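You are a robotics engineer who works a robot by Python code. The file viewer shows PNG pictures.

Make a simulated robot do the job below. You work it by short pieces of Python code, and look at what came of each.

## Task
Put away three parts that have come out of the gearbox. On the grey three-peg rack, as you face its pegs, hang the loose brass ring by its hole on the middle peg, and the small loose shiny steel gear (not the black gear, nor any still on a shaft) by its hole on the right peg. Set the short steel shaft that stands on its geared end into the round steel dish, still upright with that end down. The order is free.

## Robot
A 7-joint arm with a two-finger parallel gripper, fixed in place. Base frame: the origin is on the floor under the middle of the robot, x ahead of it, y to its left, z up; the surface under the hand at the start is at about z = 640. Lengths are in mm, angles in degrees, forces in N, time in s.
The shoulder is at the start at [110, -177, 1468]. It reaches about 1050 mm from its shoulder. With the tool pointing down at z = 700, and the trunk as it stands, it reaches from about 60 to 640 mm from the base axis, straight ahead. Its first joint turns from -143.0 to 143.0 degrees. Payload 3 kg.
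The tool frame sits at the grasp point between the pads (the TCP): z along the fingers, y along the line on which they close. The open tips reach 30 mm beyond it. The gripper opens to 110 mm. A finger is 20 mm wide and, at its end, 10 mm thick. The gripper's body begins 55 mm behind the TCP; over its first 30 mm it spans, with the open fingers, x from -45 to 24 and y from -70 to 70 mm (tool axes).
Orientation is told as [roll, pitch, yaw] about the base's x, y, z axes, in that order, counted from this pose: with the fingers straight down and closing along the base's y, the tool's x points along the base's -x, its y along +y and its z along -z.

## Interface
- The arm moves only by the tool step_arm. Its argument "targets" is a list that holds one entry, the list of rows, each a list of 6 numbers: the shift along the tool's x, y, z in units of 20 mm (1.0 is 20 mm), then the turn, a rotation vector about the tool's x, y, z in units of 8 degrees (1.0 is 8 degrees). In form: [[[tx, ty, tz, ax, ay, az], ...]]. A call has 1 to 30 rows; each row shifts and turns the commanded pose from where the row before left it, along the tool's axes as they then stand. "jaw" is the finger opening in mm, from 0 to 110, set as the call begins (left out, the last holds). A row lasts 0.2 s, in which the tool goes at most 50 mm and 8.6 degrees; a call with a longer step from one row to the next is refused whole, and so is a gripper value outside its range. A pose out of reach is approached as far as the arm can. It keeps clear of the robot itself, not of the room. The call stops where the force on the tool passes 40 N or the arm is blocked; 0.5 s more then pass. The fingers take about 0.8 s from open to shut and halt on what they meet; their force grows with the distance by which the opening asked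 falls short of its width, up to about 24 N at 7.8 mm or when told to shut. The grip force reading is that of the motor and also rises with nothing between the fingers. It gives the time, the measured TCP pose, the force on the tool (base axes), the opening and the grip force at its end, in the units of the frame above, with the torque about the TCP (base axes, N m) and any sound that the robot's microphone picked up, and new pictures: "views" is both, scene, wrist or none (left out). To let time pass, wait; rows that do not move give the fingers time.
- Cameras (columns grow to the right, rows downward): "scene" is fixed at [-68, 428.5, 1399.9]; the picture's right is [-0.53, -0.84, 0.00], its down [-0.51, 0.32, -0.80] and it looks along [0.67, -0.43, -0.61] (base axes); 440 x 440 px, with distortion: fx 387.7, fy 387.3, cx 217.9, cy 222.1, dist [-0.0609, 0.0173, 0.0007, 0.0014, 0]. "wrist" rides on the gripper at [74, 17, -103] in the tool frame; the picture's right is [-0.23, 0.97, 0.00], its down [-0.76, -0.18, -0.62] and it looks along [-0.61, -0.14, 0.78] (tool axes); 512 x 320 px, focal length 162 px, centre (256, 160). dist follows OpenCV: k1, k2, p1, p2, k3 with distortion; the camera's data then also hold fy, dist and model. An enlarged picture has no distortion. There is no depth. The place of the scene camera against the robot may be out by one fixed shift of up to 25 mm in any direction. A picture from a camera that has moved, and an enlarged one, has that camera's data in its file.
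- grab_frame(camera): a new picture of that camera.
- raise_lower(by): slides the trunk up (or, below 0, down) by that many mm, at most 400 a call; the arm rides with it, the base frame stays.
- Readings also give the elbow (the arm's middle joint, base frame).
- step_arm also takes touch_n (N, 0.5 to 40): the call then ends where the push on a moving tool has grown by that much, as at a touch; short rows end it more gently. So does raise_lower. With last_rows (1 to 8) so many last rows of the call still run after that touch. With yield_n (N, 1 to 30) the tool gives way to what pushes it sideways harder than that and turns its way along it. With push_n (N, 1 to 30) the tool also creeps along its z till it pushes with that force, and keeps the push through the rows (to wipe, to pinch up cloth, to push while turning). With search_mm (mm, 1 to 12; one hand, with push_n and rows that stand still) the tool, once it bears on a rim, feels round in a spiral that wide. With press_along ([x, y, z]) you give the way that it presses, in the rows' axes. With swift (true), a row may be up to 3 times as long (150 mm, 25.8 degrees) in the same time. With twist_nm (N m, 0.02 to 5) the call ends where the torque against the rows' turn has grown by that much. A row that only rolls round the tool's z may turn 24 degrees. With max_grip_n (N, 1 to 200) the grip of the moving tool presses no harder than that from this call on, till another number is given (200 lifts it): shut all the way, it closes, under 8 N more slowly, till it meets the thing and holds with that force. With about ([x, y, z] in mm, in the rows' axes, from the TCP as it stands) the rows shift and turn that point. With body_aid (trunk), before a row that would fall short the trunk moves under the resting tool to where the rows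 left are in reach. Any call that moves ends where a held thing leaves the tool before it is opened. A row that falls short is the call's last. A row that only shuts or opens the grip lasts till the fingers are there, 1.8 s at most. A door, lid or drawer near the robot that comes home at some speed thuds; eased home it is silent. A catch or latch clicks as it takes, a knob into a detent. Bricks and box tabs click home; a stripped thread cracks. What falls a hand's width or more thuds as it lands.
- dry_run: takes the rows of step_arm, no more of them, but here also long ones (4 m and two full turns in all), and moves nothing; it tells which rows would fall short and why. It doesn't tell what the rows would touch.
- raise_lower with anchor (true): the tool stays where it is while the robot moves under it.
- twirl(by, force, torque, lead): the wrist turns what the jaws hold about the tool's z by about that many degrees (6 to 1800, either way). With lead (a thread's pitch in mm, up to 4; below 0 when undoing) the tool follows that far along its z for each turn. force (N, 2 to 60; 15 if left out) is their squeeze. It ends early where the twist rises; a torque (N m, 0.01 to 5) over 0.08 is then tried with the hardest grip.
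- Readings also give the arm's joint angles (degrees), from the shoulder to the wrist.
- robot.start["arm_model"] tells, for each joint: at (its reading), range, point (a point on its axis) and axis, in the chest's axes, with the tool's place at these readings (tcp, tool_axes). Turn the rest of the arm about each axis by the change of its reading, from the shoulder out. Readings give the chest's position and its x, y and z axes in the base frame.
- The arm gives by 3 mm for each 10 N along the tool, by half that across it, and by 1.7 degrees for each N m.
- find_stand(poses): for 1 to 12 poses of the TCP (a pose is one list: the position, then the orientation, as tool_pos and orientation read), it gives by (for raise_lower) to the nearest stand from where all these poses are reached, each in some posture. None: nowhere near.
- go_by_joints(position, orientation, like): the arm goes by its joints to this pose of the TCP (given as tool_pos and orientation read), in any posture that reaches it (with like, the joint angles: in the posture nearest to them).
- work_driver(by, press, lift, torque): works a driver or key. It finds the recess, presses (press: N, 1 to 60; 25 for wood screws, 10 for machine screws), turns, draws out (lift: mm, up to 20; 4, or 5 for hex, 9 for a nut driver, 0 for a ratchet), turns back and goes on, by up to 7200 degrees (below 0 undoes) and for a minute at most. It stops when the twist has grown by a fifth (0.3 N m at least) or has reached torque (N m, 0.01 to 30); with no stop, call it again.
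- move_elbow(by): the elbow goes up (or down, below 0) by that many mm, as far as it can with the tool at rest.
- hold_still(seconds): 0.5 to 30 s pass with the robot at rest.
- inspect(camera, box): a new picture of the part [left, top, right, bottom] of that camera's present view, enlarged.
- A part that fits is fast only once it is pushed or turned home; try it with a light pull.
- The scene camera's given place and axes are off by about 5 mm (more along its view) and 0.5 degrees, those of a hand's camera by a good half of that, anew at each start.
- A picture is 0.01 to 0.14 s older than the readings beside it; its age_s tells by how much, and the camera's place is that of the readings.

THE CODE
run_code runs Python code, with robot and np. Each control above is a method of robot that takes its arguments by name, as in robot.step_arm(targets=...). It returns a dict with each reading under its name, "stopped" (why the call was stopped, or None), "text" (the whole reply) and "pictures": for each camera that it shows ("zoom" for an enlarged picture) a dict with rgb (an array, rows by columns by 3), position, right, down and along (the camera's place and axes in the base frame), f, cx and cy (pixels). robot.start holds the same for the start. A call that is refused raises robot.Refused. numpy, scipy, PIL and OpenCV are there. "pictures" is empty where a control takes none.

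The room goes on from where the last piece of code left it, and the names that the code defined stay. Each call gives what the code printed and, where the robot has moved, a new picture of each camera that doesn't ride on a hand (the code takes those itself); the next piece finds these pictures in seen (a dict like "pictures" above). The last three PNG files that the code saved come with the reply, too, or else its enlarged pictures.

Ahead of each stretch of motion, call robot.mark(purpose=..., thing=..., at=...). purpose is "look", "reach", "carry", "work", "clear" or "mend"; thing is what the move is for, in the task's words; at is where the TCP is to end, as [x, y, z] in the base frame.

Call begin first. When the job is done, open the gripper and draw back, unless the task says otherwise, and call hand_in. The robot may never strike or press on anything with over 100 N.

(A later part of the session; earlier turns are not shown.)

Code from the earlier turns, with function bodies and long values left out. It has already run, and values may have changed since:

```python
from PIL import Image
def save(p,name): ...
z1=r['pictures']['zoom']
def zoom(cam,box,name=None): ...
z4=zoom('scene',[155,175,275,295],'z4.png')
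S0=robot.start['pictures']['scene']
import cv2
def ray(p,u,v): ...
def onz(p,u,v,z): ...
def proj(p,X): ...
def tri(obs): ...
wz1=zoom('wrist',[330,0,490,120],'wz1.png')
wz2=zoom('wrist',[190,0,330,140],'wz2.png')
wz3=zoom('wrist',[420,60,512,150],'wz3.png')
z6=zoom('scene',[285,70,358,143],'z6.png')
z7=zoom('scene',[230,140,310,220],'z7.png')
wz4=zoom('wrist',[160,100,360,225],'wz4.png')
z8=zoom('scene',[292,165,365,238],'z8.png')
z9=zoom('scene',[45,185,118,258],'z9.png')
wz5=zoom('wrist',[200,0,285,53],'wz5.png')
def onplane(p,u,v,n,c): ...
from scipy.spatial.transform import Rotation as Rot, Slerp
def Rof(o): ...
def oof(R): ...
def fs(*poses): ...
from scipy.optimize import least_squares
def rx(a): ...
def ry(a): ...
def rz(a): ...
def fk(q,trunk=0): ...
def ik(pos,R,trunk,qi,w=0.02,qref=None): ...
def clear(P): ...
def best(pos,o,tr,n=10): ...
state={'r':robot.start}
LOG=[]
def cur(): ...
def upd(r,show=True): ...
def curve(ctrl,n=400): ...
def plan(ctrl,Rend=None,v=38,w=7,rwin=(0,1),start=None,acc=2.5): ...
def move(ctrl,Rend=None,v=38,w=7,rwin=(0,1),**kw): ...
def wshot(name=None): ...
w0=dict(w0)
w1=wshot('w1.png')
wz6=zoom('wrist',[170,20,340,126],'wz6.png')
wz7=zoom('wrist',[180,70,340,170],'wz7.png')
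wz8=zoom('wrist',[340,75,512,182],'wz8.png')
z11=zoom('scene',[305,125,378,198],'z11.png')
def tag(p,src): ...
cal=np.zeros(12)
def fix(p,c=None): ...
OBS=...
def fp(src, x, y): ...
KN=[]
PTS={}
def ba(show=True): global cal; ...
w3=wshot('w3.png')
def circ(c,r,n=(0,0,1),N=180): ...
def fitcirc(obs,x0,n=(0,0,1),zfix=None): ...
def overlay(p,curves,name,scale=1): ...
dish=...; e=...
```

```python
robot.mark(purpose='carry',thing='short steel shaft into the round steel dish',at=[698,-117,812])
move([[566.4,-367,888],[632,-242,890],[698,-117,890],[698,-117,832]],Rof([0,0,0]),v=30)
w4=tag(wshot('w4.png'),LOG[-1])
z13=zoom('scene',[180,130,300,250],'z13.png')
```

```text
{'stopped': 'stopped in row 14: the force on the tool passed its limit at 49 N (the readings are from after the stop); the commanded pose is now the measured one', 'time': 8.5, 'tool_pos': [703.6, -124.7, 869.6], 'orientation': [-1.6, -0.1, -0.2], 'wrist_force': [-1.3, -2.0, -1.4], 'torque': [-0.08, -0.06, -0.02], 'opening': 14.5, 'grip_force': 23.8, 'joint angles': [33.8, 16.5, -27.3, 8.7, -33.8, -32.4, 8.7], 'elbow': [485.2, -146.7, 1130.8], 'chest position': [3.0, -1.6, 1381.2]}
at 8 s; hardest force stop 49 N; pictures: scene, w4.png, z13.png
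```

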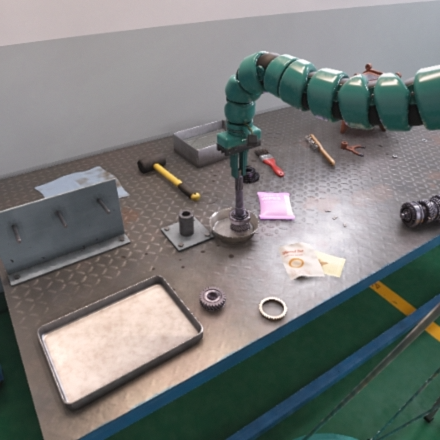

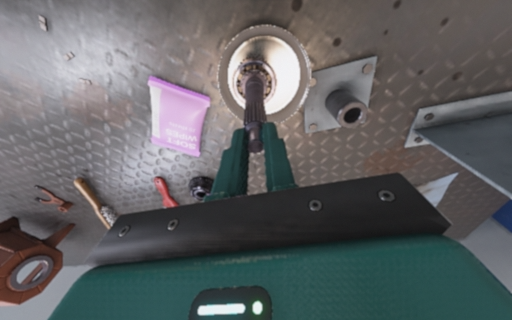

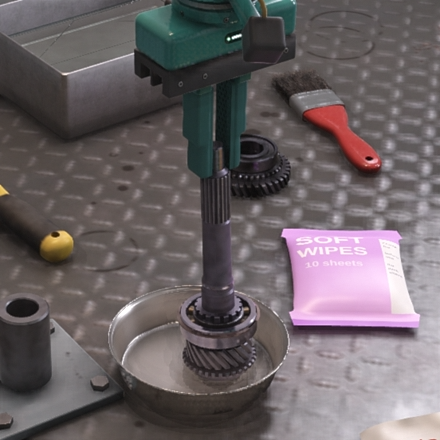

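```python
print(state['r']['text'])
z14=zoom('scene',[200,172,273,245],'z14.png')
wz9=tag(zoom('wrist',[170,15,400,159],'wz9.png'),w4)
overlay(wz9,[circ(dish[:3],dish[3])],'o1.png',2)
overlay(z14,[circ(dish[:3],dish[3])],'o2.png',2)
z15=zoom('scene',[205,135,278,208],'z15.png')
```

```text
time: 8.5
tool_pos: [703.6, -124.7, 869.6]
orientation: [-1.6, -0.1, -0.2]
wrist_force: [-1.3, -2.0, -1.4]
torque: [-0.08, -0.06, -0.02]
opening: 14.5
grip_force: 23.8
joint angles: [33.8, 16.5, -27.3, 8.7, -33.8, -32.4, 8.7]
elbow: [485.2, -146.7, 1130.8]
joints allow a turn about the tool's z of: [160.0, -190.0]
trunk travel left (down, up): [-774.0, 116.0]
chest position: [3.0, -1.6, 1381.2]
chest axes: [[1.0, 0.0002, -0.0021], [-0.0002, 1.0, 0.0015], [0.0021, -0.0015, 1.0]]
stops so far: 1, the hardest at 49 N
stopped in row 14: the force on the tool passed its limit at 49 N (the readings are from after the stop); the commanded pose is now the measured one
at 8 s; pictures: o1.png, o2.png, z15.png
```

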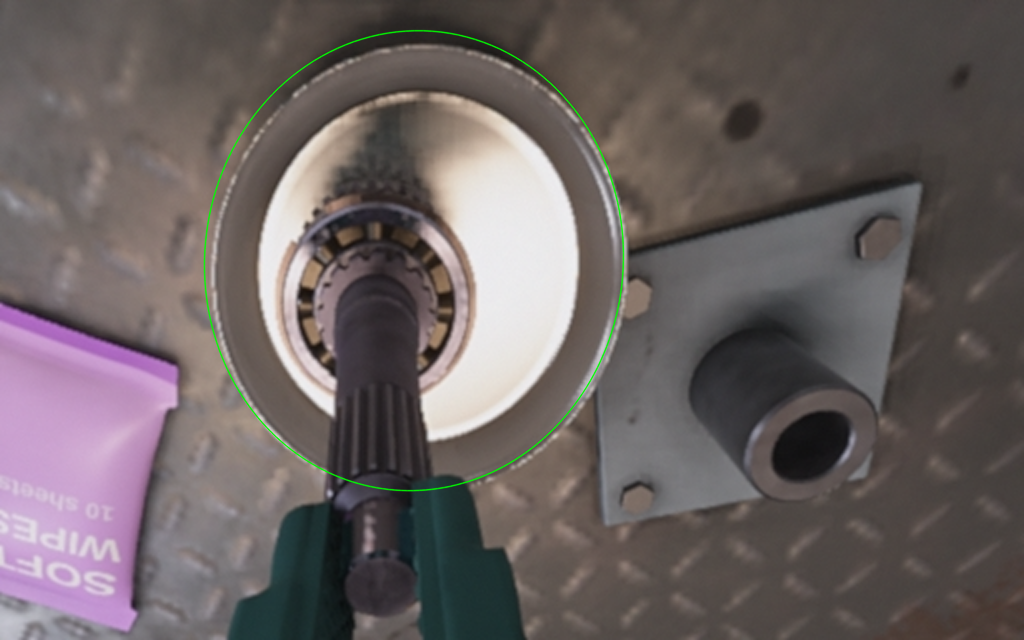

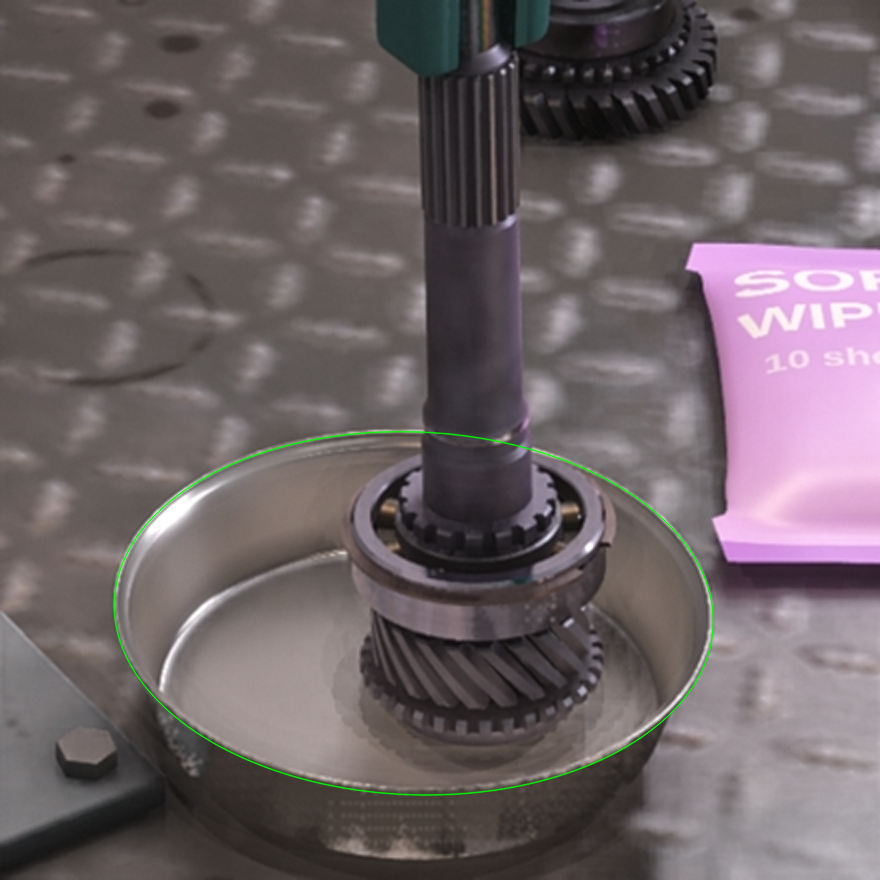

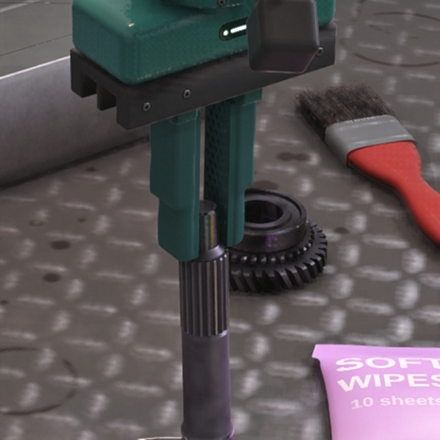

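```python
print('top',tri([(fix(wz9),190.5,292.5),(fix(z15),204,207)]))
h=lambda L:[((u+.5)/2-.5,(v+.5)/2-.5) for u,v in L]
b,e=fitcirc([(z14,h([(352,520),(607,520),(480,588),(400,574),(560,572),(400,468)])),(wz9,h([(284,300),(470,300),(378,203),(312,232),(442,232),(315,372),(440,372)]))],[705,-135,705,34]);print('bearing now',b,e)
b0,e=fitcirc([(z8,[(146,305),(272,312),(209,338),(170,329),(248,331),(170,276)]),(wz6,[(208,200),(311,200),(259,147),(223,163),(296,163),(225,241),(295,240)])],[565,-366,695,34]);print('bearing before',b0,e)
r=upd(robot.hold_still(seconds=0.5))
```

```text
top (array([ 700. , -125.4,  861. ]), [1.5, 1.5])
bearing now [ 690.5 -128.4  710.9   29.6] 1.8
bearing before [ 563.1 -364.6  695.9   29.8] 1.57
{'stopped': None, 'time': 9.0, 'tool_pos': [703.6, -124.7, 869.6], 'orientation': [-1.7, -0.1, -0.5], 'wrist_force': [-0.8, -1.3, -1.1], 'torque': [-0.15, -0.05, -0.02], 'opening': 14.5, 'grip_force': 24.1, 'joint angles': [33.8, 16.6, -27.2, 8.7, -33.7, -32.4, 8.8], 'elbow': [485.2, -146.7, 1130.8], 'chest position': [2.7, -1.6, 1381.5]}
at 9 s; pictures: scene
```

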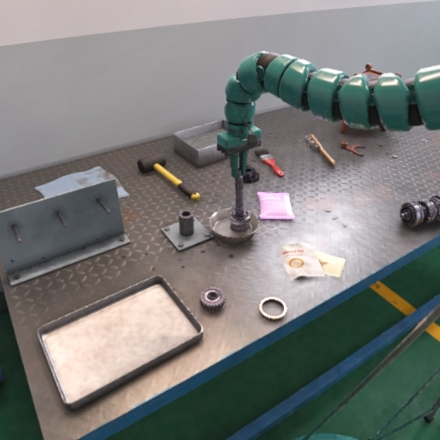

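```python
fl,e=fitcirc([(z14,h([(160,695),(340,553),(200,603),(260,572),(660,700),(625,630)])),(wz9,h([(259,260),(578,260),(420,92),(440,440),(305,143),(535,140),(530,392),(295,380)]))],[698,-117,645,60]);print('floor',fl,e)
rim,e=fitcirc([(z14,h([(115,605),(712,615),(400,430),(420,791),(200,477),(200,737),(630,740),(620,490)])),(wz9,h([(212,260),(625,260),(420,44),(270,115),(565,110),(540,448),(270,420)]))],[698,-117,684,74]);print('rim',rim,e)
z16=zoom('scene',[215,200,265,250],'z16.png')
wz10=tag(zoom('wrist',[215,30,300,110],'wz10.png'),w4)
```

```text
floor [ 700.  -116.   654.7   62.4] 1.93
rim [ 700.3 -117.   683.    73.8] 1.37
at 9 s; pictures: z16.png, wz10.png
```

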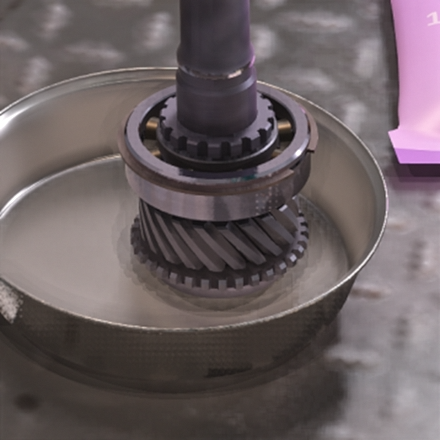

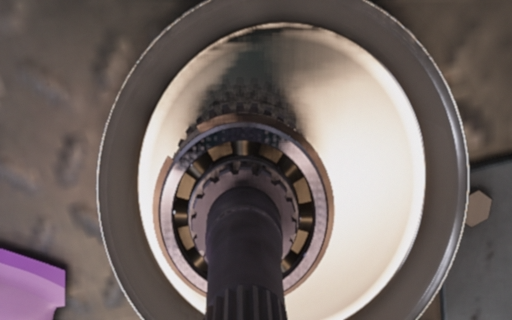

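```python
robot.mark(purpose='mend',thing='short steel shaft into the round steel dish',at=[696,-130,860])
p,R=cur()
rows,_=plan([[696,-130.5,868.6],[696,-130.5,868],[696,-130.5,853]],Rof([0,0,0]),v=4,w=1,rwin=(0,.4))
print(len(rows))
r=upd(robot.step_arm(targets=[rows],touch_n=4))
print(r['text'])
w5=tag(wshot(),LOG[-1])
z17=zoom('scene',[185,145,290,250],'z17.png')
```

```text
8
{'stopped': "stopped in row 5: the force on the tool changed by as much as was asked; the commanded pose now lies on the row's line, as far along as the tool got", 'time': 10.5, 'tool_pos': [695.7, -129.4, 868.1], 'orientation': [-0.2, 0.0, 0.2], 'wrist_force': [-1.4, -1.5, -5.9], 'torque': [-0.23, 0.09, 0.03], 'opening': 14.5, 'grip_force': 24.0, 'joint angles': [35.7, 15.2, -28.4, 9.8, -36.5, -32.9, 5.2], 'elbow': [474.6, -145.0, 1127.4], 'chest position': [3.1, -1.8, 1381.3]}
time: 10.5
tool_pos: [695.7, -129.4, 868.1]
orientation: [-0.2, 0.0, 0.2]
wrist_force: [-1.4, -1.5, -5.9]
torque: [-0.23, 0.09, 0.03]
opening: 14.5
grip_force: 24.0
joint angles: [35.7, 15.2, -28.4, 9.8, -36.5, -32.9, 5.2]
elbow: [474.6, -145.0, 1127.4]
joints allow a turn about the tool's z of: [170.0, -190.0]
trunk travel left (down, up): [-773.0, 117.0]
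chest position: [3.1, -1.8, 1381.3]
chest axes: [[1.0, 0.0, -0.0023], [0.0, 1.0, 0.0016], [0.0023, -0.0016, 1.0]]
stops so far: 1, the hardest at 49 N
stopped in row 5: the force on the tool changed by as much as was asked; the commanded pose now lies on the row's line, as far along as the tool got
at 11 s; pictures: scene, z17.png
```

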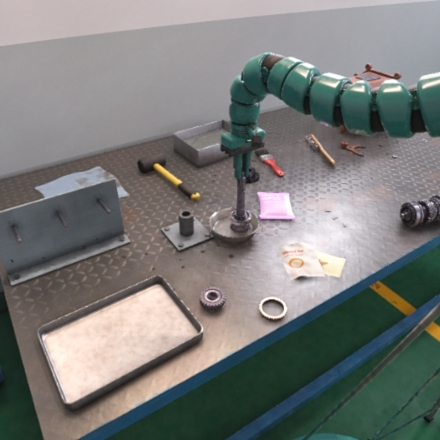

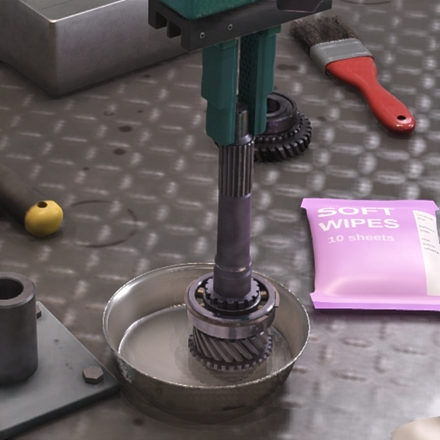

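```python
robot.mark(purpose='carry',thing='short steel shaft into the round steel dish',at=[696,-130,862])
r=upd(robot.step_arm(targets=[[[0,0,0.1,0,0,0]]*9],touch_n=5.5))
w6=tag(wshot(),LOG[-1])
z18=zoom('scene',[185,145,290,250],'z18.png')
wz11=tag(zoom('wrist',[170,15,400,159],'wz11.png'),w6)
```

```text
{'stopped': "stopped in row 3: the force on the tool changed by as much as was asked; the commanded pose now lies on the row's line, as far along as the tool got", 'time': 11.7, 'tool_pos': [695.6, -129.7, 868.1], 'orientation': [-0.2, -0.1, 0.1], 'wrist_force': [-0.6, -1.3, -6.4], 'torque': [-0.2, -0.02, -0.07], 'opening': 14.5, 'grip_force': 23.8, 'joint angles': [35.7, 15.1, -28.4, 9.9, -36.8, -32.9, 4.9], 'elbow': [477.4, -149.2, 1130.5], 'chest position': [3.2, -1.7, 1381.4]}
at 12 s; pictures: scene, z18.png, wz11.png
```

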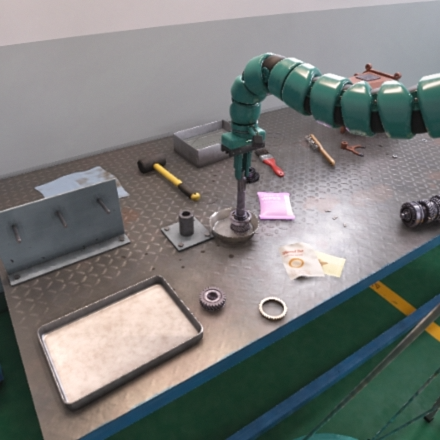

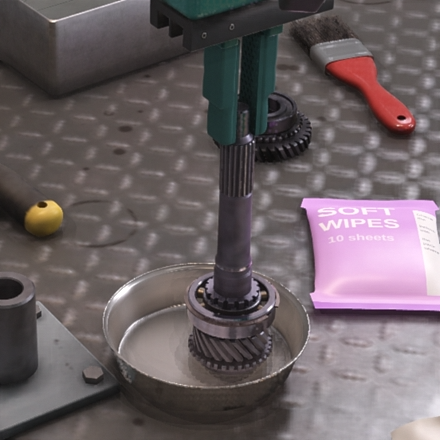

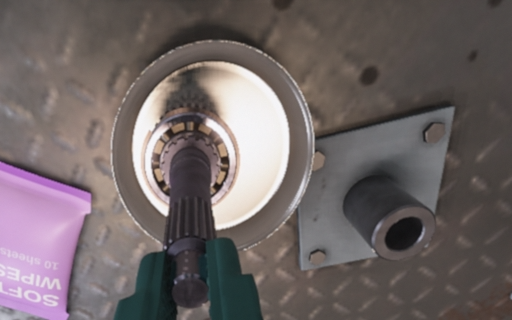

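```python
robot.mark(purpose='clear',thing='short steel shaft',at=[696,-130,869])
upd(robot.step_arm(targets=[[[0,0,0,0,0,0]]],jaw=92))
w7=tag(wshot(),LOG[-1])
z19=zoom('scene',[185,145,290,250],'z19.png')
zg=zoom('scene',[188,274,238,324],'zg.png')
zr=zoom('scene',[248,283,298,333],'zr.png')
```

```text
{'stopped': None, 'time': 12.9, 'tool_pos': [695.8, -129.3, 867.9], 'orientation': [0.2, 0.0, 0.1], 'wrist_force': [-0.2, 0.1, 0.6], 'torque': [-0.04, 0.0, -0.02], 'opening': 91.7, 'grip_force': 0.1, 'joint angles': [35.7, 15.2, -28.3, 9.8, -36.2, -32.9, 4.9], 'elbow': [476.9, -148.2, 1127.7], 'chest position': [2.8, -1.4, 1381.5]}
at 13 s; pictures: scene, z19.png, zg.png, zr.png
```

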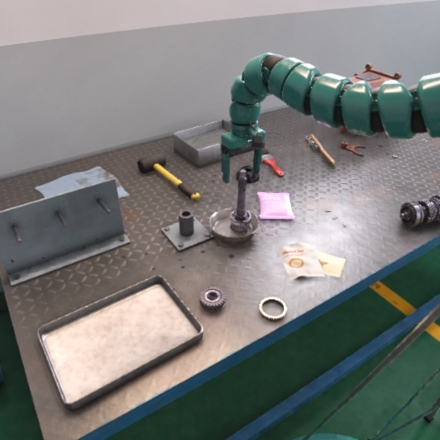

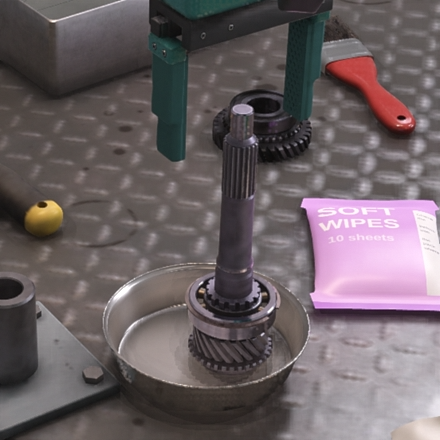

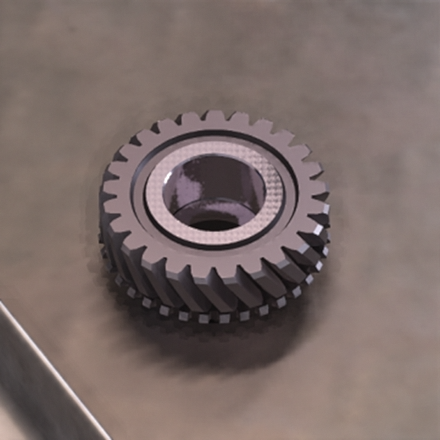

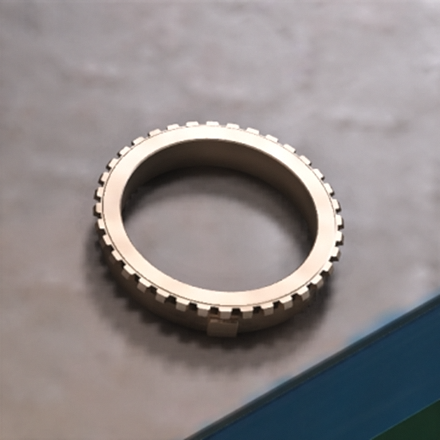

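```python
wz12=tag(zoom('wrist',[295,20,455,150],'wz12.png'),w7)
wz13=tag(zoom('wrist',[10,0,230,165],'wz13.png'),w7)
z20=zoom('scene',[208,125,281,198],'z20.png')
print(wz12['rgb'].shape,wz13['rgb'].shape)
```

```text
(320, 512, 3) (320, 512, 3)
at 13 s; pictures: wz12.png, wz13.png, z20.png
```

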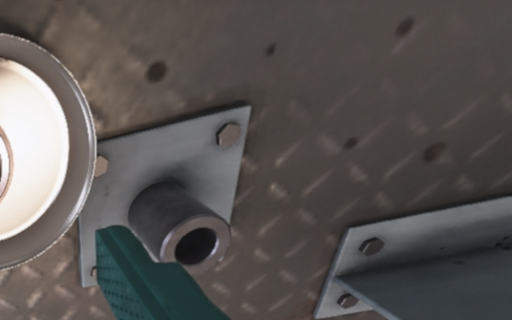

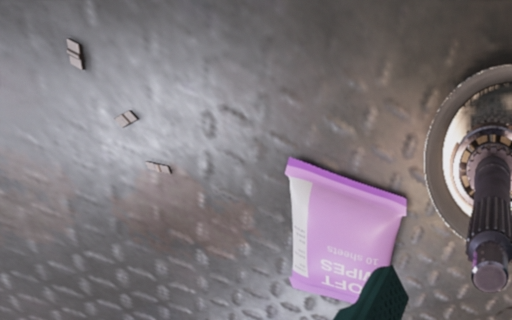

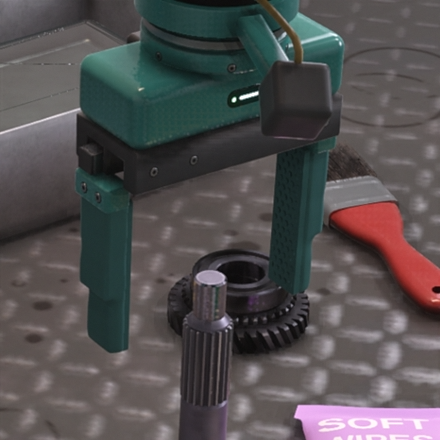

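```python
OBS['A']+=[(wz12,229,134),(wz11,434,132)]
OBS['B']+=[(wz12,196,246),(wz11,404,233)]
OBS['C']+=[(wz12,373,246)]
OBS['D']+=[(wz12,349,227)]
OBS['E']+=[(wz12,251,105)]
OBS['J']+=[(wz12,156,72)]
OBS['K']+=[(wz11,318,257)]
OBS['L']+=[(wz12,348,301)]
OBS['F']+=[(wz13,75,53)]
OBS['G']+=[(wz13,126,119)]
OBS['H']+=[(wz13,159,167)]
OBS['P']+=[(wz13,289,157)]
OBS['Q']=[(z4,103,337),(wz12,404,27),(wz8,413,36)][:1]+[(wz12,270,49),(wz8,413,36),(wz1,433,54)]
OBS['top2']=[(z20,210.5,277),(wz13,490,276)]
hh=45.85
for (x,y),o in zip([(10,hh+10),(-10,hh+10),(-10,hh),(10,-hh),(-10,-hh),(-10,-hh-10)],[(88,335),(112,353),(127,350),(269,279),(294,294),(307,289)]): KN.append((z20,fp(w7,x,y),o,2.5))
ba()
for z in (652,655,658): print('ring',z,onz(fix(zr),219,213,z))
for z in (667,670,673): print('gear',z,onz(fix(zg),214,192,z))
```

```text
cal [-7.76  0.5  14.97 -0.04  0.36 -0.16  1.83 -0.77  8.97  0.37 -0.2   0.21] 
sd [4.39 4.6  2.8  0.25 0.23 0.1  0.57 0.66 1.21 0.15 0.1  0.09]
A [723.8  55.5 653.4] [1.2 1.  1.9] [0.7, 2.9, 1.2, 0.7, 0.8]
B [768.9  11.  718.2] [1.2 0.9 1.7] [0.7, 0.9, 2.6, 0.3, 1.4]
C [844.2 190.9 649. ] [1.8 1.7 2.4] [1.0, 1.5, 1.2, 0.7]
D [825.9 171.8 642.4] [1.8 1.6 2.4] [1.0, 3.2, 2.6, 1.0]
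E [710.3  70.6 647.9] [1.2 1.  1.9] [0.3, 1.3, 2.4, 0.2]
F [ 543.4 -436.5  642. ] [1.1 1.  1.5] [0.8, 1.0, 1.1, 1.9]
G [ 588.3 -439.1  640.9] [1.2 1.  2.2] [1.1, 2.3, 1.2]
H [ 628.4 -447.6  639.7] [1.3 1.4 2.3] [1.4, 1.5, 0.6]
top [ 566.3 -366.6  843.2] [0.9 0.8 1. ] [0.1, 0.1]
J [676.7   9.3 639.4] [1.2 1.  1.9] [0.7, 2.7, 1.6, 0.8]
K [814.3 -33.6 651.5] [2.1 1.9 3. ] [0.6, 1.3, 0.7]
L [897.1 187.4 651.1] [3.  3.7 3.6] [1.5, 1.0, 0.5]
M [ 892.5 -462.9  649.8] [3.6 2.6 3.9] [0.2, 0.3]
N [ 950.6 -348.3  670.9] [3.8 2.1 3.4] [0.6, 1.6]
O [ 777.  -403.2  646. ] [2.3 1.5 2.9] [1.6, 1.3, 1.7]
P [ 648.5 -316.   646.3] [1.2 1.1 1.6] [0.3, 2.1, 1.4, 0.9]
Q [680.3  79.1 641.7] [1.4 2.4 3.1] [30.3, 1.1, 1.6, 0.5]
top2 [ 688.6 -129.8  859.6] [1.3 0.8 1.4] [0.3, 0.2]
[(-1.0, -0.0), (0.0, 1.0), (2.0, 0.0), (-2.0, -1.0), (-1.0, -1.0), (0.0, 1.0), (-0.0, -1.0), (3.0, 2.0), (3.0, -0.0), (-1.0, -2.0), (-0.0, 0.0), (1.0, 2.0), (-1.0, 2.0), (0.0, 3.0), (3.0, 3.0), (-6.0, 3.0), (1.0, 1.0), (-5.0, 1.0), (-4.0, -2.0), (2.0, -6.0), (4.0, 2.0), (-5.0, -5.0), (0.0, -8.0), (2.0, 8.0), (-2.0, 0.0), (-2.0, 2.0), (2.0, -1.0), (-4.0, -2.0), (-3.0, 1.0), (0.0, 0.0)]
ring 652 [397.6 -23.9 652. ]
ring 655 [395.8 -22.  655. ]
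ring 658 [393.9 -20.2 658. ]
gear 667 [496.7  89.1 667. ]
gear 670 [494.4  90.5 670. ]
gear 673 [492.1  91.9 673. ]
at 13 s; pictures: none, as the robot has not moved
```

```python
OBS['Q']=OBS['Q'][1:]
robot.mark(purpose='reach',thing='loose brass ring',at=[397,-23,673])
move([[640,-122,895],[397,-23,850],[397,-23,785]],Rof([0,0,8]),v=42,rwin=(.2,1))
w8=tag(wshot('w8.png'),LOG[-1])
uv=proj(fix(w8),[397,-23,652])[0];print(uv)
wz14=tag(zoom('wrist',[int(uv[0]-64),int(uv[1]-40),int(uv[0]+64),int(uv[1]+40)],'wz14.png'),w8)
uv=proj(fix(w8),[494,90,660])[0];print(uv)
wz15=tag(zoom('wrist',[int(uv[0]-56),int(uv[1]-35),int(uv[0]+56),int(uv[1]+35)],'wz15.png'),w8)
```

```text
{'stopped': None, 'time': 16.2, 'tool_pos': [396.1, -23.8, 783.7], 'orientation': [0.2, 0.1, 8.0], 'wrist_force': [0.3, -0.4, 0.1], 'torque': [0.02, -0.02, 0.01], 'opening': 91.7, 'grip_force': 0.1, 'joint angles': [-16.9, -2.1, -30.1, 30.4, -61.0, -33.2, -18.7], 'elbow': [181.8, 17.3, 1042.1], 'chest position': [0.1, -1.6, 1383.6]}
[256.3  99.1]
[329.  153.4]
at 16 s; pictures: scene, w8.png, wz14.png, wz15.png
```

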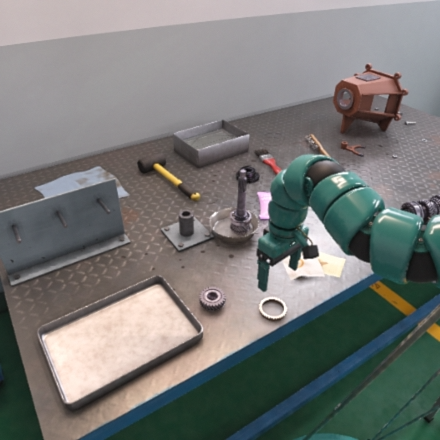

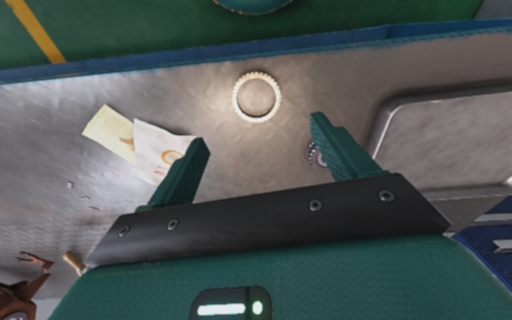

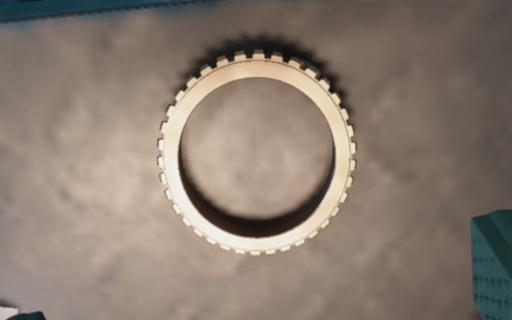

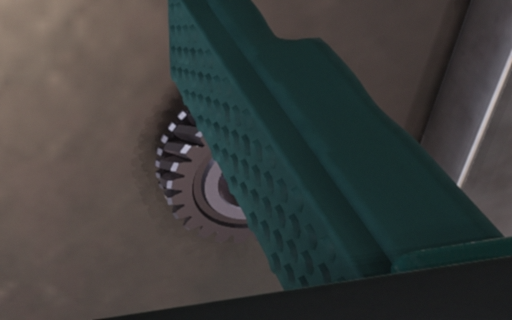

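```python
ri,e=fitcirc([(zr,[(120,207),(318,218),(215,138),(222,291),(148,158),(290,162),(150,268),(292,270)]),(wz14,[(178,155),(335,155),(256,77),(256,238),(201,99),(312,99),(201,215),(312,214)])],[397,-23,652,28]);print('ring inner top',ri,e)
ro,e=fitcirc([(zr,[(94,207),(343,220),(215,121)]),(wz14,[(156,155),(357,155),(256,51),(256,255)])],[397,-23,652,35]);print('ring outer',ro,e)
rb,e=fitcirc([(zr,[(215,168),(160,182),(280,190)]),(wz14,[(256,219),(215,205),(297,205)])],[397,-23,642,28],zfix=641);print('ring inner bottom',rb,e)
z21=zoom('scene',[245,225,318,298],'z21.png')
```

```text
ring inner top [397.7 -23.5 652.3  27.3] 1.25
ring outer [397.6 -23.4 651.9  34.5] 0.54
ring inner bottom [394.9 -24.1 641.   27.3] 0.7
at 16 s; pictures: z21.png
```

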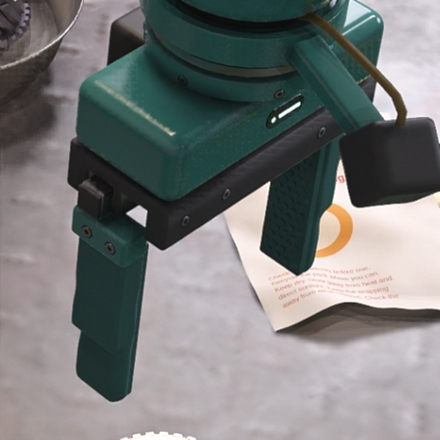

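```python
robot.mark(purpose='reach',thing='loose brass ring',at=[396.5,-23.6,673])
upd(robot.raise_lower(by=-110.5))
w9=tag(wshot('w9.png'),LOG[-1])
wz16=tag(zoom('wrist',[170,75,350,187],'wz16.png'),w9)
z22=zoom('scene',[236,262,309,335],'z22.png')
```

```text
{'stopped': None, 'time': 18.1, 'tool_pos': [396.2, -24.5, 675.1], 'orientation': [0.1, 0.0, 8.1], 'wrist_force': [-0.3, 0.3, -0.3], 'torque': [0.0, -0.04, 0.05], 'opening': 91.7, 'grip_force': 0.0, 'joint angles': [-17.3, -2.1, -30.2, 30.6, -61.3, -33.3, -18.9], 'elbow': [183.1, 15.8, 928.8], 'chest position': [0.6, -0.3, 1271.8]}
at 18 s; pictures: scene, w9.png, wz16.png, z22.png
```

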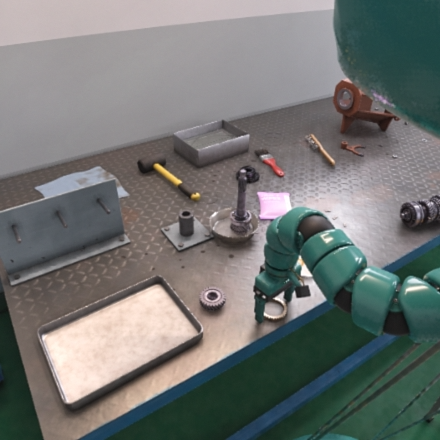

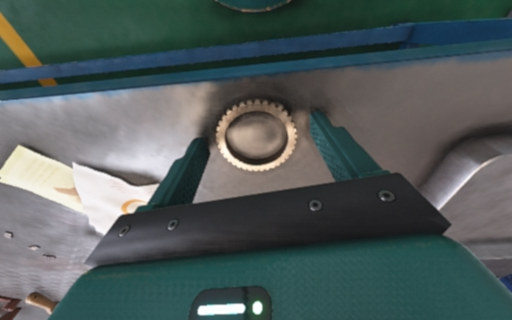

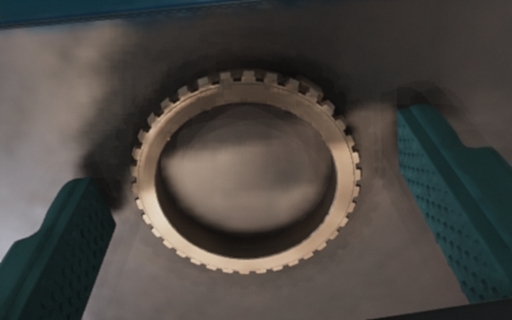

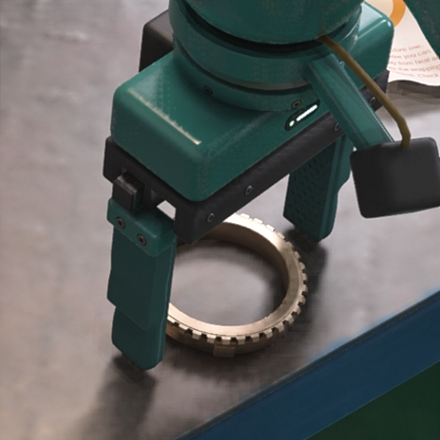

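```python
p,R=cur()
d=R.T@(np.array([397.4,-23.6,673])-p)/20
upd(robot.step_arm(targets=[[[*map(float,d),0,0,0],[0]*6,[0]*6,[0]*6]],jaw=0))
w10=tag(wshot(),LOG[-1])
wz17=tag(zoom('wrist',[170,75,350,187],'wz17.png'),w10)
z23=zoom('scene',[236,262,309,335],'z23.png')
z24=zoom('scene',[0,190,73,263],'z24.png')
```

```text
{'stopped': None, 'time': 19.4, 'tool_pos': [396.0, -23.8, 671.0], 'orientation': [0.2, 0.1, 8.0], 'wrist_force': [-0.9, -0.1, 1.0], 'torque': [-0.02, -0.05, 0.01], 'opening': 67.0, 'grip_force': 23.8, 'joint angles': [-16.6, -2.1, -30.2, 30.3, -60.9, -33.1, -18.6], 'elbow': [182.3, 18.0, 927.5], 'chest position': [0.6, -0.3, 1271.9]}
at 19 s; pictures: scene, wz17.png, z23.png, z24.png
```

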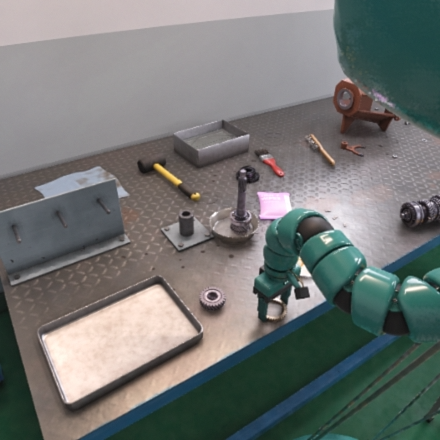

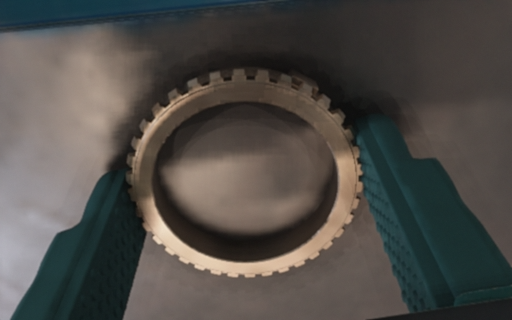

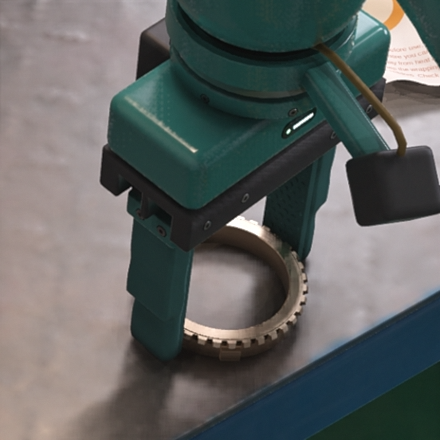

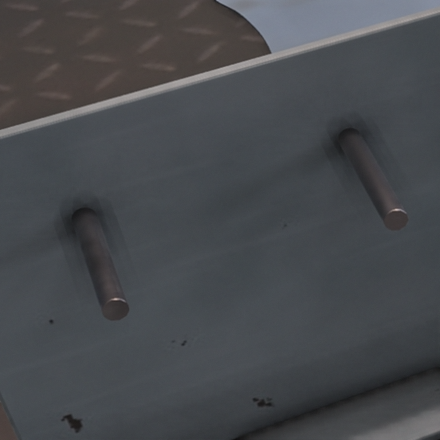

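```python
ba(False)
F1=fix(z1)
a=onz(F1,35,373,645);b=onz(F1,391,243,645);print('base front',a,b)
a2=onz(F1,25,338,645);b2=onz(F1,373,217,645);print('plate foot',a2,b2)
print('wrist foot',onz(fix(wz12),336,277,645),onz(fix(wz3),388,157,645))
PO=[(z9,0,(323,95),(383.5,166.5)),(z9,1,(78,167),(125,249.5)),(z24,1,(350,139),(396.5,219)),(z24,2,(84,219),(115.5,309))]
def pegs(x,i):
    x0,y0,z0,dy,yaw,al,L=x; Rz=rz(np.radians(yaw))
    root=np.array([x0,y0,z0])+Rz@np.array([0,dy*(i-1),0]); d=Rz@np.array([-np.cos(np.radians(al)),0,np.sin(np.radians(al))])
    return root,root+L*d
def f(x,x0):
    r=[]
    for p,i,ro,ti in PO:
        A,B=pegs(x,i); r+=list((proj(fix(p),A)[0]-ro)/2)+list(proj(fix(p),B)[0]-ti)
    r.append(x[0]-x0); return np.array(r)
s=least_squares(f,[870,345,790,115,0,8,90],args=((a2[0]+b2[0])/2,)); PG=s.x;print(PG,np.abs(s.fun).max(),np.sqrt(np.diag(np.linalg.inv(s.jac.T@s.jac))))
for i in range(3): print(pegs(PG,i))
print('tray',[onz(fix(S0),u,v,668) for u,v in ((39,327),(160,276),(203,328),(68,404))])
```

```text
cal [-6.58  0.74 14.68 -0.04  0.3  -0.18  1.81 -0.74  8.94  0.37 -0.19  0.23] 
sd [4.34 4.59 2.78 0.25 0.23 0.1  0.56 0.66 1.2  0.15 0.1  0.09]
base front [823.8 511.4 645. ] [823.9 173.1 645. ]
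plate foot [875.7 511.7 645. ] [873.7 172.9 645. ]
wrist foot [872.5 174.5 645. ] [872.3 174.4 645. ]
[874.7 341.  785.1 112.6  -0.1   7.9  89.9] 1.0893682396240365 [1.  0.4 0.8 0.5 0.2 1.5 4.3]
(array([874.5, 228.4, 785.1]), array([785.4, 228.5, 797.4]))
(array([874.7, 341. , 785.1]), array([785.6, 341.1, 797.4]))
(array([874.9, 453.5, 785.1]), array([785.8, 453.7, 797.4]))
tray [array([624.4, 476.8, 668. ]), array([625.8, 168.6, 668. ]), array([424.8, 158.1, 668. ]), array([407.6, 470.9, 668. ])]
at 19 s; pictures: none, as the robot has not moved
```

```python
def trunk(): return state['r']['chest position'][2]-1383.3
def sim(poses,trs,q=None,show=3):
    q=np.array(state['r']['joint angles'] if q is None else q,float)
    for i,((p,R),tr) in enumerate(zip(poses,trs)):
        q,e,ea=ik(p,R,tr,q,w=0.05)
        P,_=fk(q,tr)
        ds=np.hypot(P[:,0]-690,P[:,1]+130).min()
        if i%show==0 or i==len(poses)-1: print(i,p.round(),round(tr),q.round(),'err',round(e,1),'clear',round(clear(P)),'shaft',round(ds),'elbow',P[9].round())
    return q
Ra=Rof([0,-76,10])
rowsA,posesA=plan([[400,-20,790],[560,200,815],[685,312,812]],Ra,v=40,rwin=(.12,1))
print(len(rowsA),robot.dry_run(targets=[rowsA])['text'])
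q=sim(posesA,[trunk()]*len(posesA))
q=sim([posesA[-1]]*7,np.linspace(trunk(),-375,7),q,2)
rowsB,posesB=plan([[750,337,790],[806,337,774]],Rof([0,-80,10]),v=20,start=posesA[-1])
q=sim(posesB,[-375]*len(posesB),q)
```

```text
16 every row is in reach
0 [397. -23. 686.] -111 [-19.  -2. -30.  31. -62. -34. -19.] err 0.0 clear 295 shaft 311 elbow [183.  19. 936.]
3 [428.  19. 775.] -111 [-33.   2. -31.  34. -71. -36. -17.] err 0.0 clear 369 shaft 301 elbow [187.  50. 978.]
6 [490. 103. 804.] -111 [-35.   3. -31.  31. -68. -29.  -4.] err 0.0 clear 374 shaft 307 elbow [173.  69. 978.]
9 [551. 178. 810.] -111 [-31.   3. -27.  25. -67. -20.  14.] err 0.0 clear 333 shaft 338 elbow [183.  74. 943.]
12 [624. 255. 813.] -111 [-33.   8. -16.  17. -76. -15.  53.] err 0.0 clear 270 shaft 390 elbow [248.  77. 903.]
15 [685. 312. 812.] -111 [-47.  15.  -4.   7. -91. -14.  97.] err 0.0 clear 236 shaft 440 elbow [324. 114. 926.]
0 [685. 312. 812.] -111 [-47.  15.  -4.   7. -91. -14.  97.] err 0.0 clear 236 shaft 440 elbow [324. 114. 926.]
2 [685. 312. 812.] -199 [-37.  14. -12.  13. -83. -15.  68.] err 0.0 clear 221 shaft 440 elbow [312. 114. 859.]
4 [685. 312. 812.] -287 [-32.  14. -18.  16. -79. -17.  50.] err 0.0 clear 175 shaft 440 elbow [308. 128. 813.]
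6 [685. 312. 812.] -375 [-30.  16. -22.  17. -77. -19.  38.] err 0.0 clear 132 shaft 440 elbow [312. 143. 777.]
0 [691. 314. 810.] -375 [-29.  16. -21.  17. -76. -19.  40.] err 0.0 clear 131 shaft 441 elbow [319. 142. 777.]
3 [736. 328. 795.] -375 [-29.  19. -17.  13. -74. -17.  51.] err 0.0 clear 134 shaft 421 elbow [365. 139. 783.]
6 [786. 336. 780.] -375 [-34.  22. -10.   8. -75. -15.  67.] err 0.0 clear 161 shaft 389 elbow [409. 141. 801.]
8 [806. 337. 774.] -375 [-37.  24.  -7.   5. -77. -14.  76.] err 0.0 clear 175 shaft 381 elbow [424. 144. 815.]
at 19 s; pictures: scene
```

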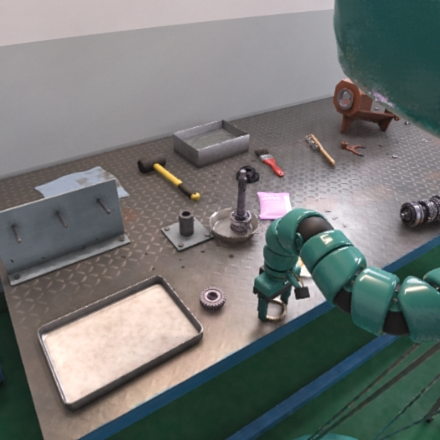

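```python
robot.mark(purpose='carry',thing='loose brass ring onto the middle peg',at=[806,337,774])
upd(robot.step_arm(targets=[rowsA]))
w11=tag(wshot('w11.png'),LOG[-1])
wz18=tag(zoom('wrist',[130,50,370,200],'wz18.png'),w11)
z25=zoom('scene',[20,180,150,310],'z25.png')
```

```text
{'stopped': 'stopped in row 10: the held thing left the tool; the commanded pose is now the measured one', 'time': 21.8, 'tool_pos': [520.2, 142.2, 808.2], 'orientation': [-0.2, -35.3, 8.9], 'wrist_force': [-0.8, 0.8, -0.4], 'torque': [-0.02, -0.01, -0.01], 'opening': 0.1, 'grip_force': 16.7, 'joint angles': [-33.8, 3.3, -29.2, 28.2, -66.7, -25.3, 4.2], 'elbow': [178.1, 73.4, 958.4], 'chest position': [-0.1, -1.5, 1271.4]}
at 22 s; pictures: scene, w11.png, wz18.png, z25.png
```

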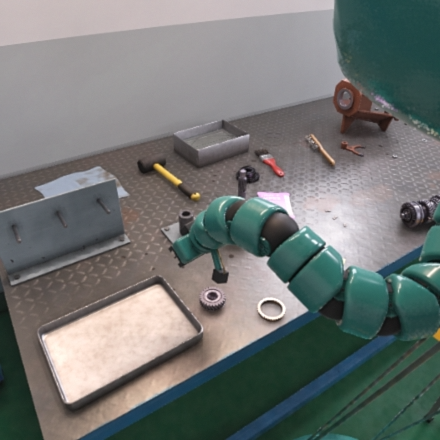

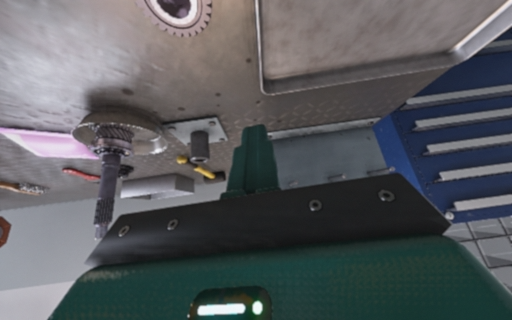

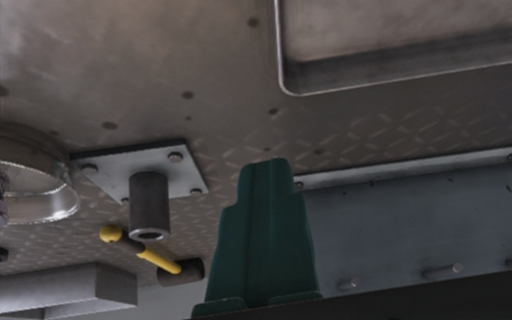

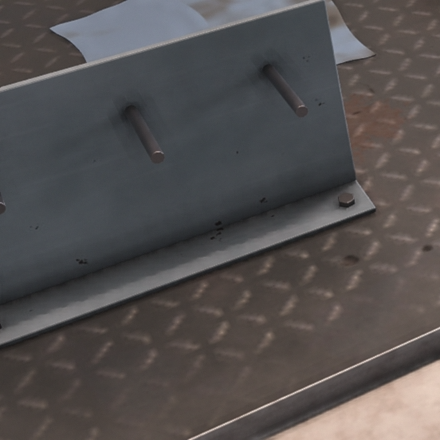

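```python
print(state['r']['text'])
zr2=zoom('scene',[246,284,296,334],'zr2.png')
wz19=tag(zoom('wrist',[260,105,400,193],'wz19.png'),w11)
wz20=tag(zoom('wrist',[125,0,235,69],'wz20.png'),w11)
```

```text
time: 21.8
tool_pos: [520.2, 142.2, 808.2]
orientation: [-0.2, -35.3, 8.9]
wrist_force: [-0.8, 0.8, -0.4]
torque: [-0.02, -0.01, -0.01]
opening: 0.1
grip_force: 16.7
joint angles: [-33.8, 3.3, -29.2, 28.2, -66.7, -25.3, 4.2]
elbow: [178.1, 73.4, 958.4]
joints allow a turn about the tool's z of: [170.0, -240.0]
trunk travel left (down, up): [-662.0, 228.0]
chest position: [-0.1, -1.5, 1271.4]
chest axes: [[1.0, -0.0001, -0.0005], [0.0001, 1.0, 0.0007], [0.0005, -0.0007, 1.0]]
stops so far: 1, the hardest at 49 N
stopped in row 10: the held thing left the tool; the commanded pose is now the measured one
at 22 s; pictures: zr2.png, wz19.png, wz20.png
```

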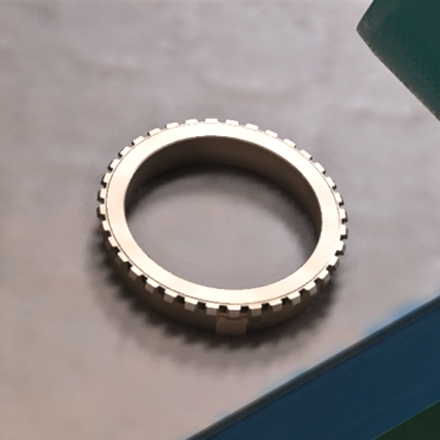

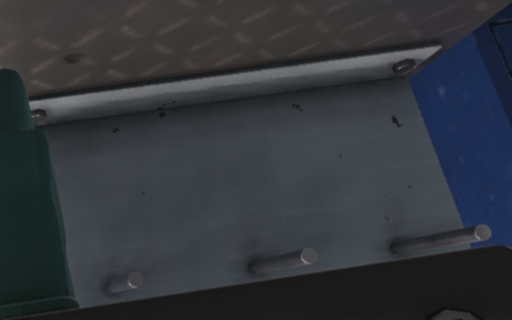

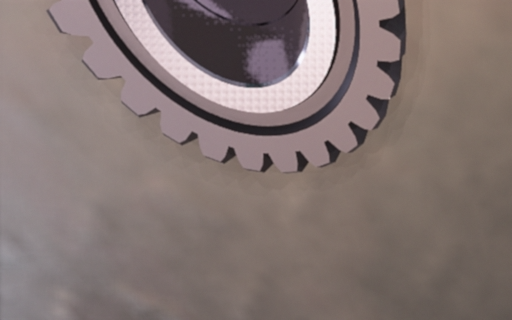

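```python
OBS['tipR']=[(z9,383.5,166.5),(wz19,135,280)]
OBS['tipM']=[(z9,125,249.5),(z24,396.5,219),(wz19,309.5,256.5)]
OBS['tipL']=[(z24,115.5,309),(wz19,482.5,232.5)]
OBS['spot1']=[(z9,315,326),(wz19,115.5,130)]
OBS['spot2']=[(z24,262,402),(wz19,297,107)]
OBS['spot3']=[(z24,73,423),(wz19,396,122)]
OBS['spot4']=[(z9,268,241),(wz19,143.5,193)]
OBS['A']+=[(wz18,175.5,156)]
OBS['B']+=[(wz18,150,236.5)]
OBS['J']+=[(wz18,110,126)]
OBS['E']+=[(wz18,188,144)]
ba()
gi,e=fitcirc([(zg,[(162,192),(267,195),(213,153),(215,231),(177,165),(252,166),(178,221),(252,221)]),(wz20,[(255,87),(309,30),(180,42),(297,70),(215,72),(146,3)])],[494,90,668,14]);print('gear bore',gi,e)
go,e=fitcirc([(zg,[(103,192),(329,197),(215,111),(215,278)]),(wz20,[(287,173),(213,158),(135,112),(52,16),(372,126),(400,55)])],[494,90,668,32]);print('gear outer',go,e)
print('tray rim',[onz(fix(wz18),u,v,668) for u,v in ((276,5),(281,70),(300,94),(500,70))],[onz(fix(zg),u,v,668) for u,v in ((2,303),(105,436))])
ri2,e=fitcirc([(zr2,[(125,207),(321,217),(219,136),(226,289),(152,157),(294,160),(154,266),(296,268)])],[397,-20,652,27],zfix=652);print('ring now',ri2,e)
ri1,e=fitcirc([(zr,[(120,207),(318,218),(215,138),(222,291),(148,158),(290,162),(150,268),(292,270)])],[397,-20,652,27],zfix=652);print('ring before',ri1,e)
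```

```text
cal [-8.31  0.24 14.24 -0.06  0.38 -0.15  1.87 -0.5   8.39  0.39 -0.21  0.22] 
sd [3.75 3.83 2.1  0.21 0.2  0.07 0.56 0.61 0.98 0.14 0.08 0.07]
A [723.9  56.3 652.9] [1.  0.9 1.4] [1.0, 2.4, 1.9, 0.6, 0.8, 2.1]
B [768.9  11.2 718.5] [1.  0.8 1.1] [0.9, 0.8, 2.7, 0.4, 1.4, 0.3]
C [844.2 191.3 649.2] [1.4 1.5 1.6] [0.8, 1.4, 1.3, 0.7]
D [825.9 172.2 642.5] [1.4 1.5 1.7] [0.9, 3.0, 2.7, 0.9]
E [710.4  71.4 647.5] [1.  1.  1.1] [0.6, 1.3, 2.8, 0.4, 2.3]
F [ 543.  -436.5  642.1] [0.9 0.8 1.2] [1.0, 1.1, 1.4, 1.3]
G [ 588.  -439.   641.6] [1.  0.9 2.2] [1.1, 2.3, 1.1]
H [ 628.1 -447.5  640.3] [1.2 1.3 2.2] [1.4, 1.5, 0.6]
top [ 566.4 -366.6  843.2] [0.9 0.7 1. ] [0.3, 0.2]
J [676.7   9.9 639.3] [1.  0.9 1.1] [0.7, 2.8, 1.9, 0.9, 0.8]
K [814.1 -33.6 652. ] [2.  1.9 2.8] [0.6, 1.4, 0.7]
L [897.  187.5 651.5] [2.9 3.7 3.4] [1.4, 0.9, 0.5]
M [ 892.7 -463.2  649.4] [3.1 2.4 3.2] [0.1, 0.2]
N [ 950.6 -348.4  670.7] [3.2 2.  2.9] [0.6, 1.4]
O [ 777.  -403.3  645.8] [2.1 1.4 2.6] [1.7, 1.3, 1.9]
P [ 648.3 -316.   646.3] [1.1 1.  1.4] [0.2, 2.2, 1.6, 0.5]
Q [680.5  79.2 642.7] [1.1 2.1 2.5] [0.5, 1.0, 1.1]
top2 [ 688.9 -129.9  859.4] [1.2 0.8 1.3] [0.3, 0.2]
tipR [786.2 228.7 797.1] [2.1 0.8 1.2] [0.1, 0.1]
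tipM [785.9 341.3 797.6] [2.  1.  1.1] [0.8, 0.9, 0.0]
tipL [786.6 453.8 797.6] [2.  1.4 1.1] [0.0, 0.0]
spot1 [869.4 257.9 659. ] [3.1 1.1 2.2] [0.1, 0.2]
spot2 [871.4 413.3 660.1] [2.8 1.6 2. ] [0.1, 0.1]
spot3 [871.3 489.7 685. ] [2.7 1.9 1.9] [0.5, 0.9]
spot4 [870.6 269.7 716.8] [2.8 1.1 1.8] [0.1, 0.1]
[(-1.0, -0.0), (0.0, 1.0), (2.0, 0.0), (-2.0, -1.0), (-1.0, -1.0), (0.0, 1.0), (-0.0, -1.0), (2.0, 2.0), (3.0, -0.0), (-1.0, -2.0), (-1.0, -0.0), (1.0, 2.0), (0.0, 2.0), (1.0, 2.0), (3.0, 2.0), (-7.0, 3.0), (-0.0, 1.0), (-6.0, 1.0), (-4.0, -3.0), (2.0, -6.0), (4.0, 1.0), (-5.0, -6.0), (-1.0, -8.0), (1.0, 7.0), (-2.0, 0.0), (-1.0, 2.0), (2.0, -1.0), (-4.0, -2.0), (-3.0, 1.0), (1.0, 0.0)]
gear bore [493.8  91.7 671.1  14.5] 2.07
gear outer [495.5  90.6 668.8  31.3] 1.44
tray rim [array([555.8, 163.4, 668. ]), array([605.2, 166. , 668. ]), array([632.8, 180.7, 668. ]), array([637. , 340.2, 668. ])] [array([492.8, 159.7, 668. ]), array([439.6, 158.4, 668. ])]
ring now [397.5 -18.8 652.   27.3] 1.52
ring before [397.5 -23.5 652.   27.6] 1.56
at 22 s; pictures: none, as the robot has not moved
```

```python
robot.mark(purpose='reach',thing='small loose steel gear',at=[495,90.6,673])
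move([[497,95,795],[495,90.6,755]],Rof([0,0,5]),v=30,jaw=84)
w12=tag(wshot('w12.png'),LOG[-1])
uv=proj(fix(w12),[495,90.6,665])[0];print(uv)
wz21=tag(zoom('wrist',[int(uv[0]-64),int(uv[1]-40),int(uv[0]+64),int(uv[1]+40)],'wz21.png'),w12)
```

```text
{'stopped': None, 'time': 23.7, 'tool_pos': [494.0, 89.4, 754.7], 'orientation': [0.1, 0.0, 4.9], 'wrist_force': [0.0, 0.2, 1.3], 'torque': [0.0, 0.0, 0.0], 'opening': 84.1, 'grip_force': 0.0, 'joint angles': [-12.2, 5.8, -30.2, 23.8, -61.7, -36.7, 2.4], 'elbow': [275.8, 60.0, 978.7], 'chest position': [1.5, -0.5, 1270.5]}
[256.4 109.7]
at 24 s; pictures: scene, w12.png, wz21.png
```

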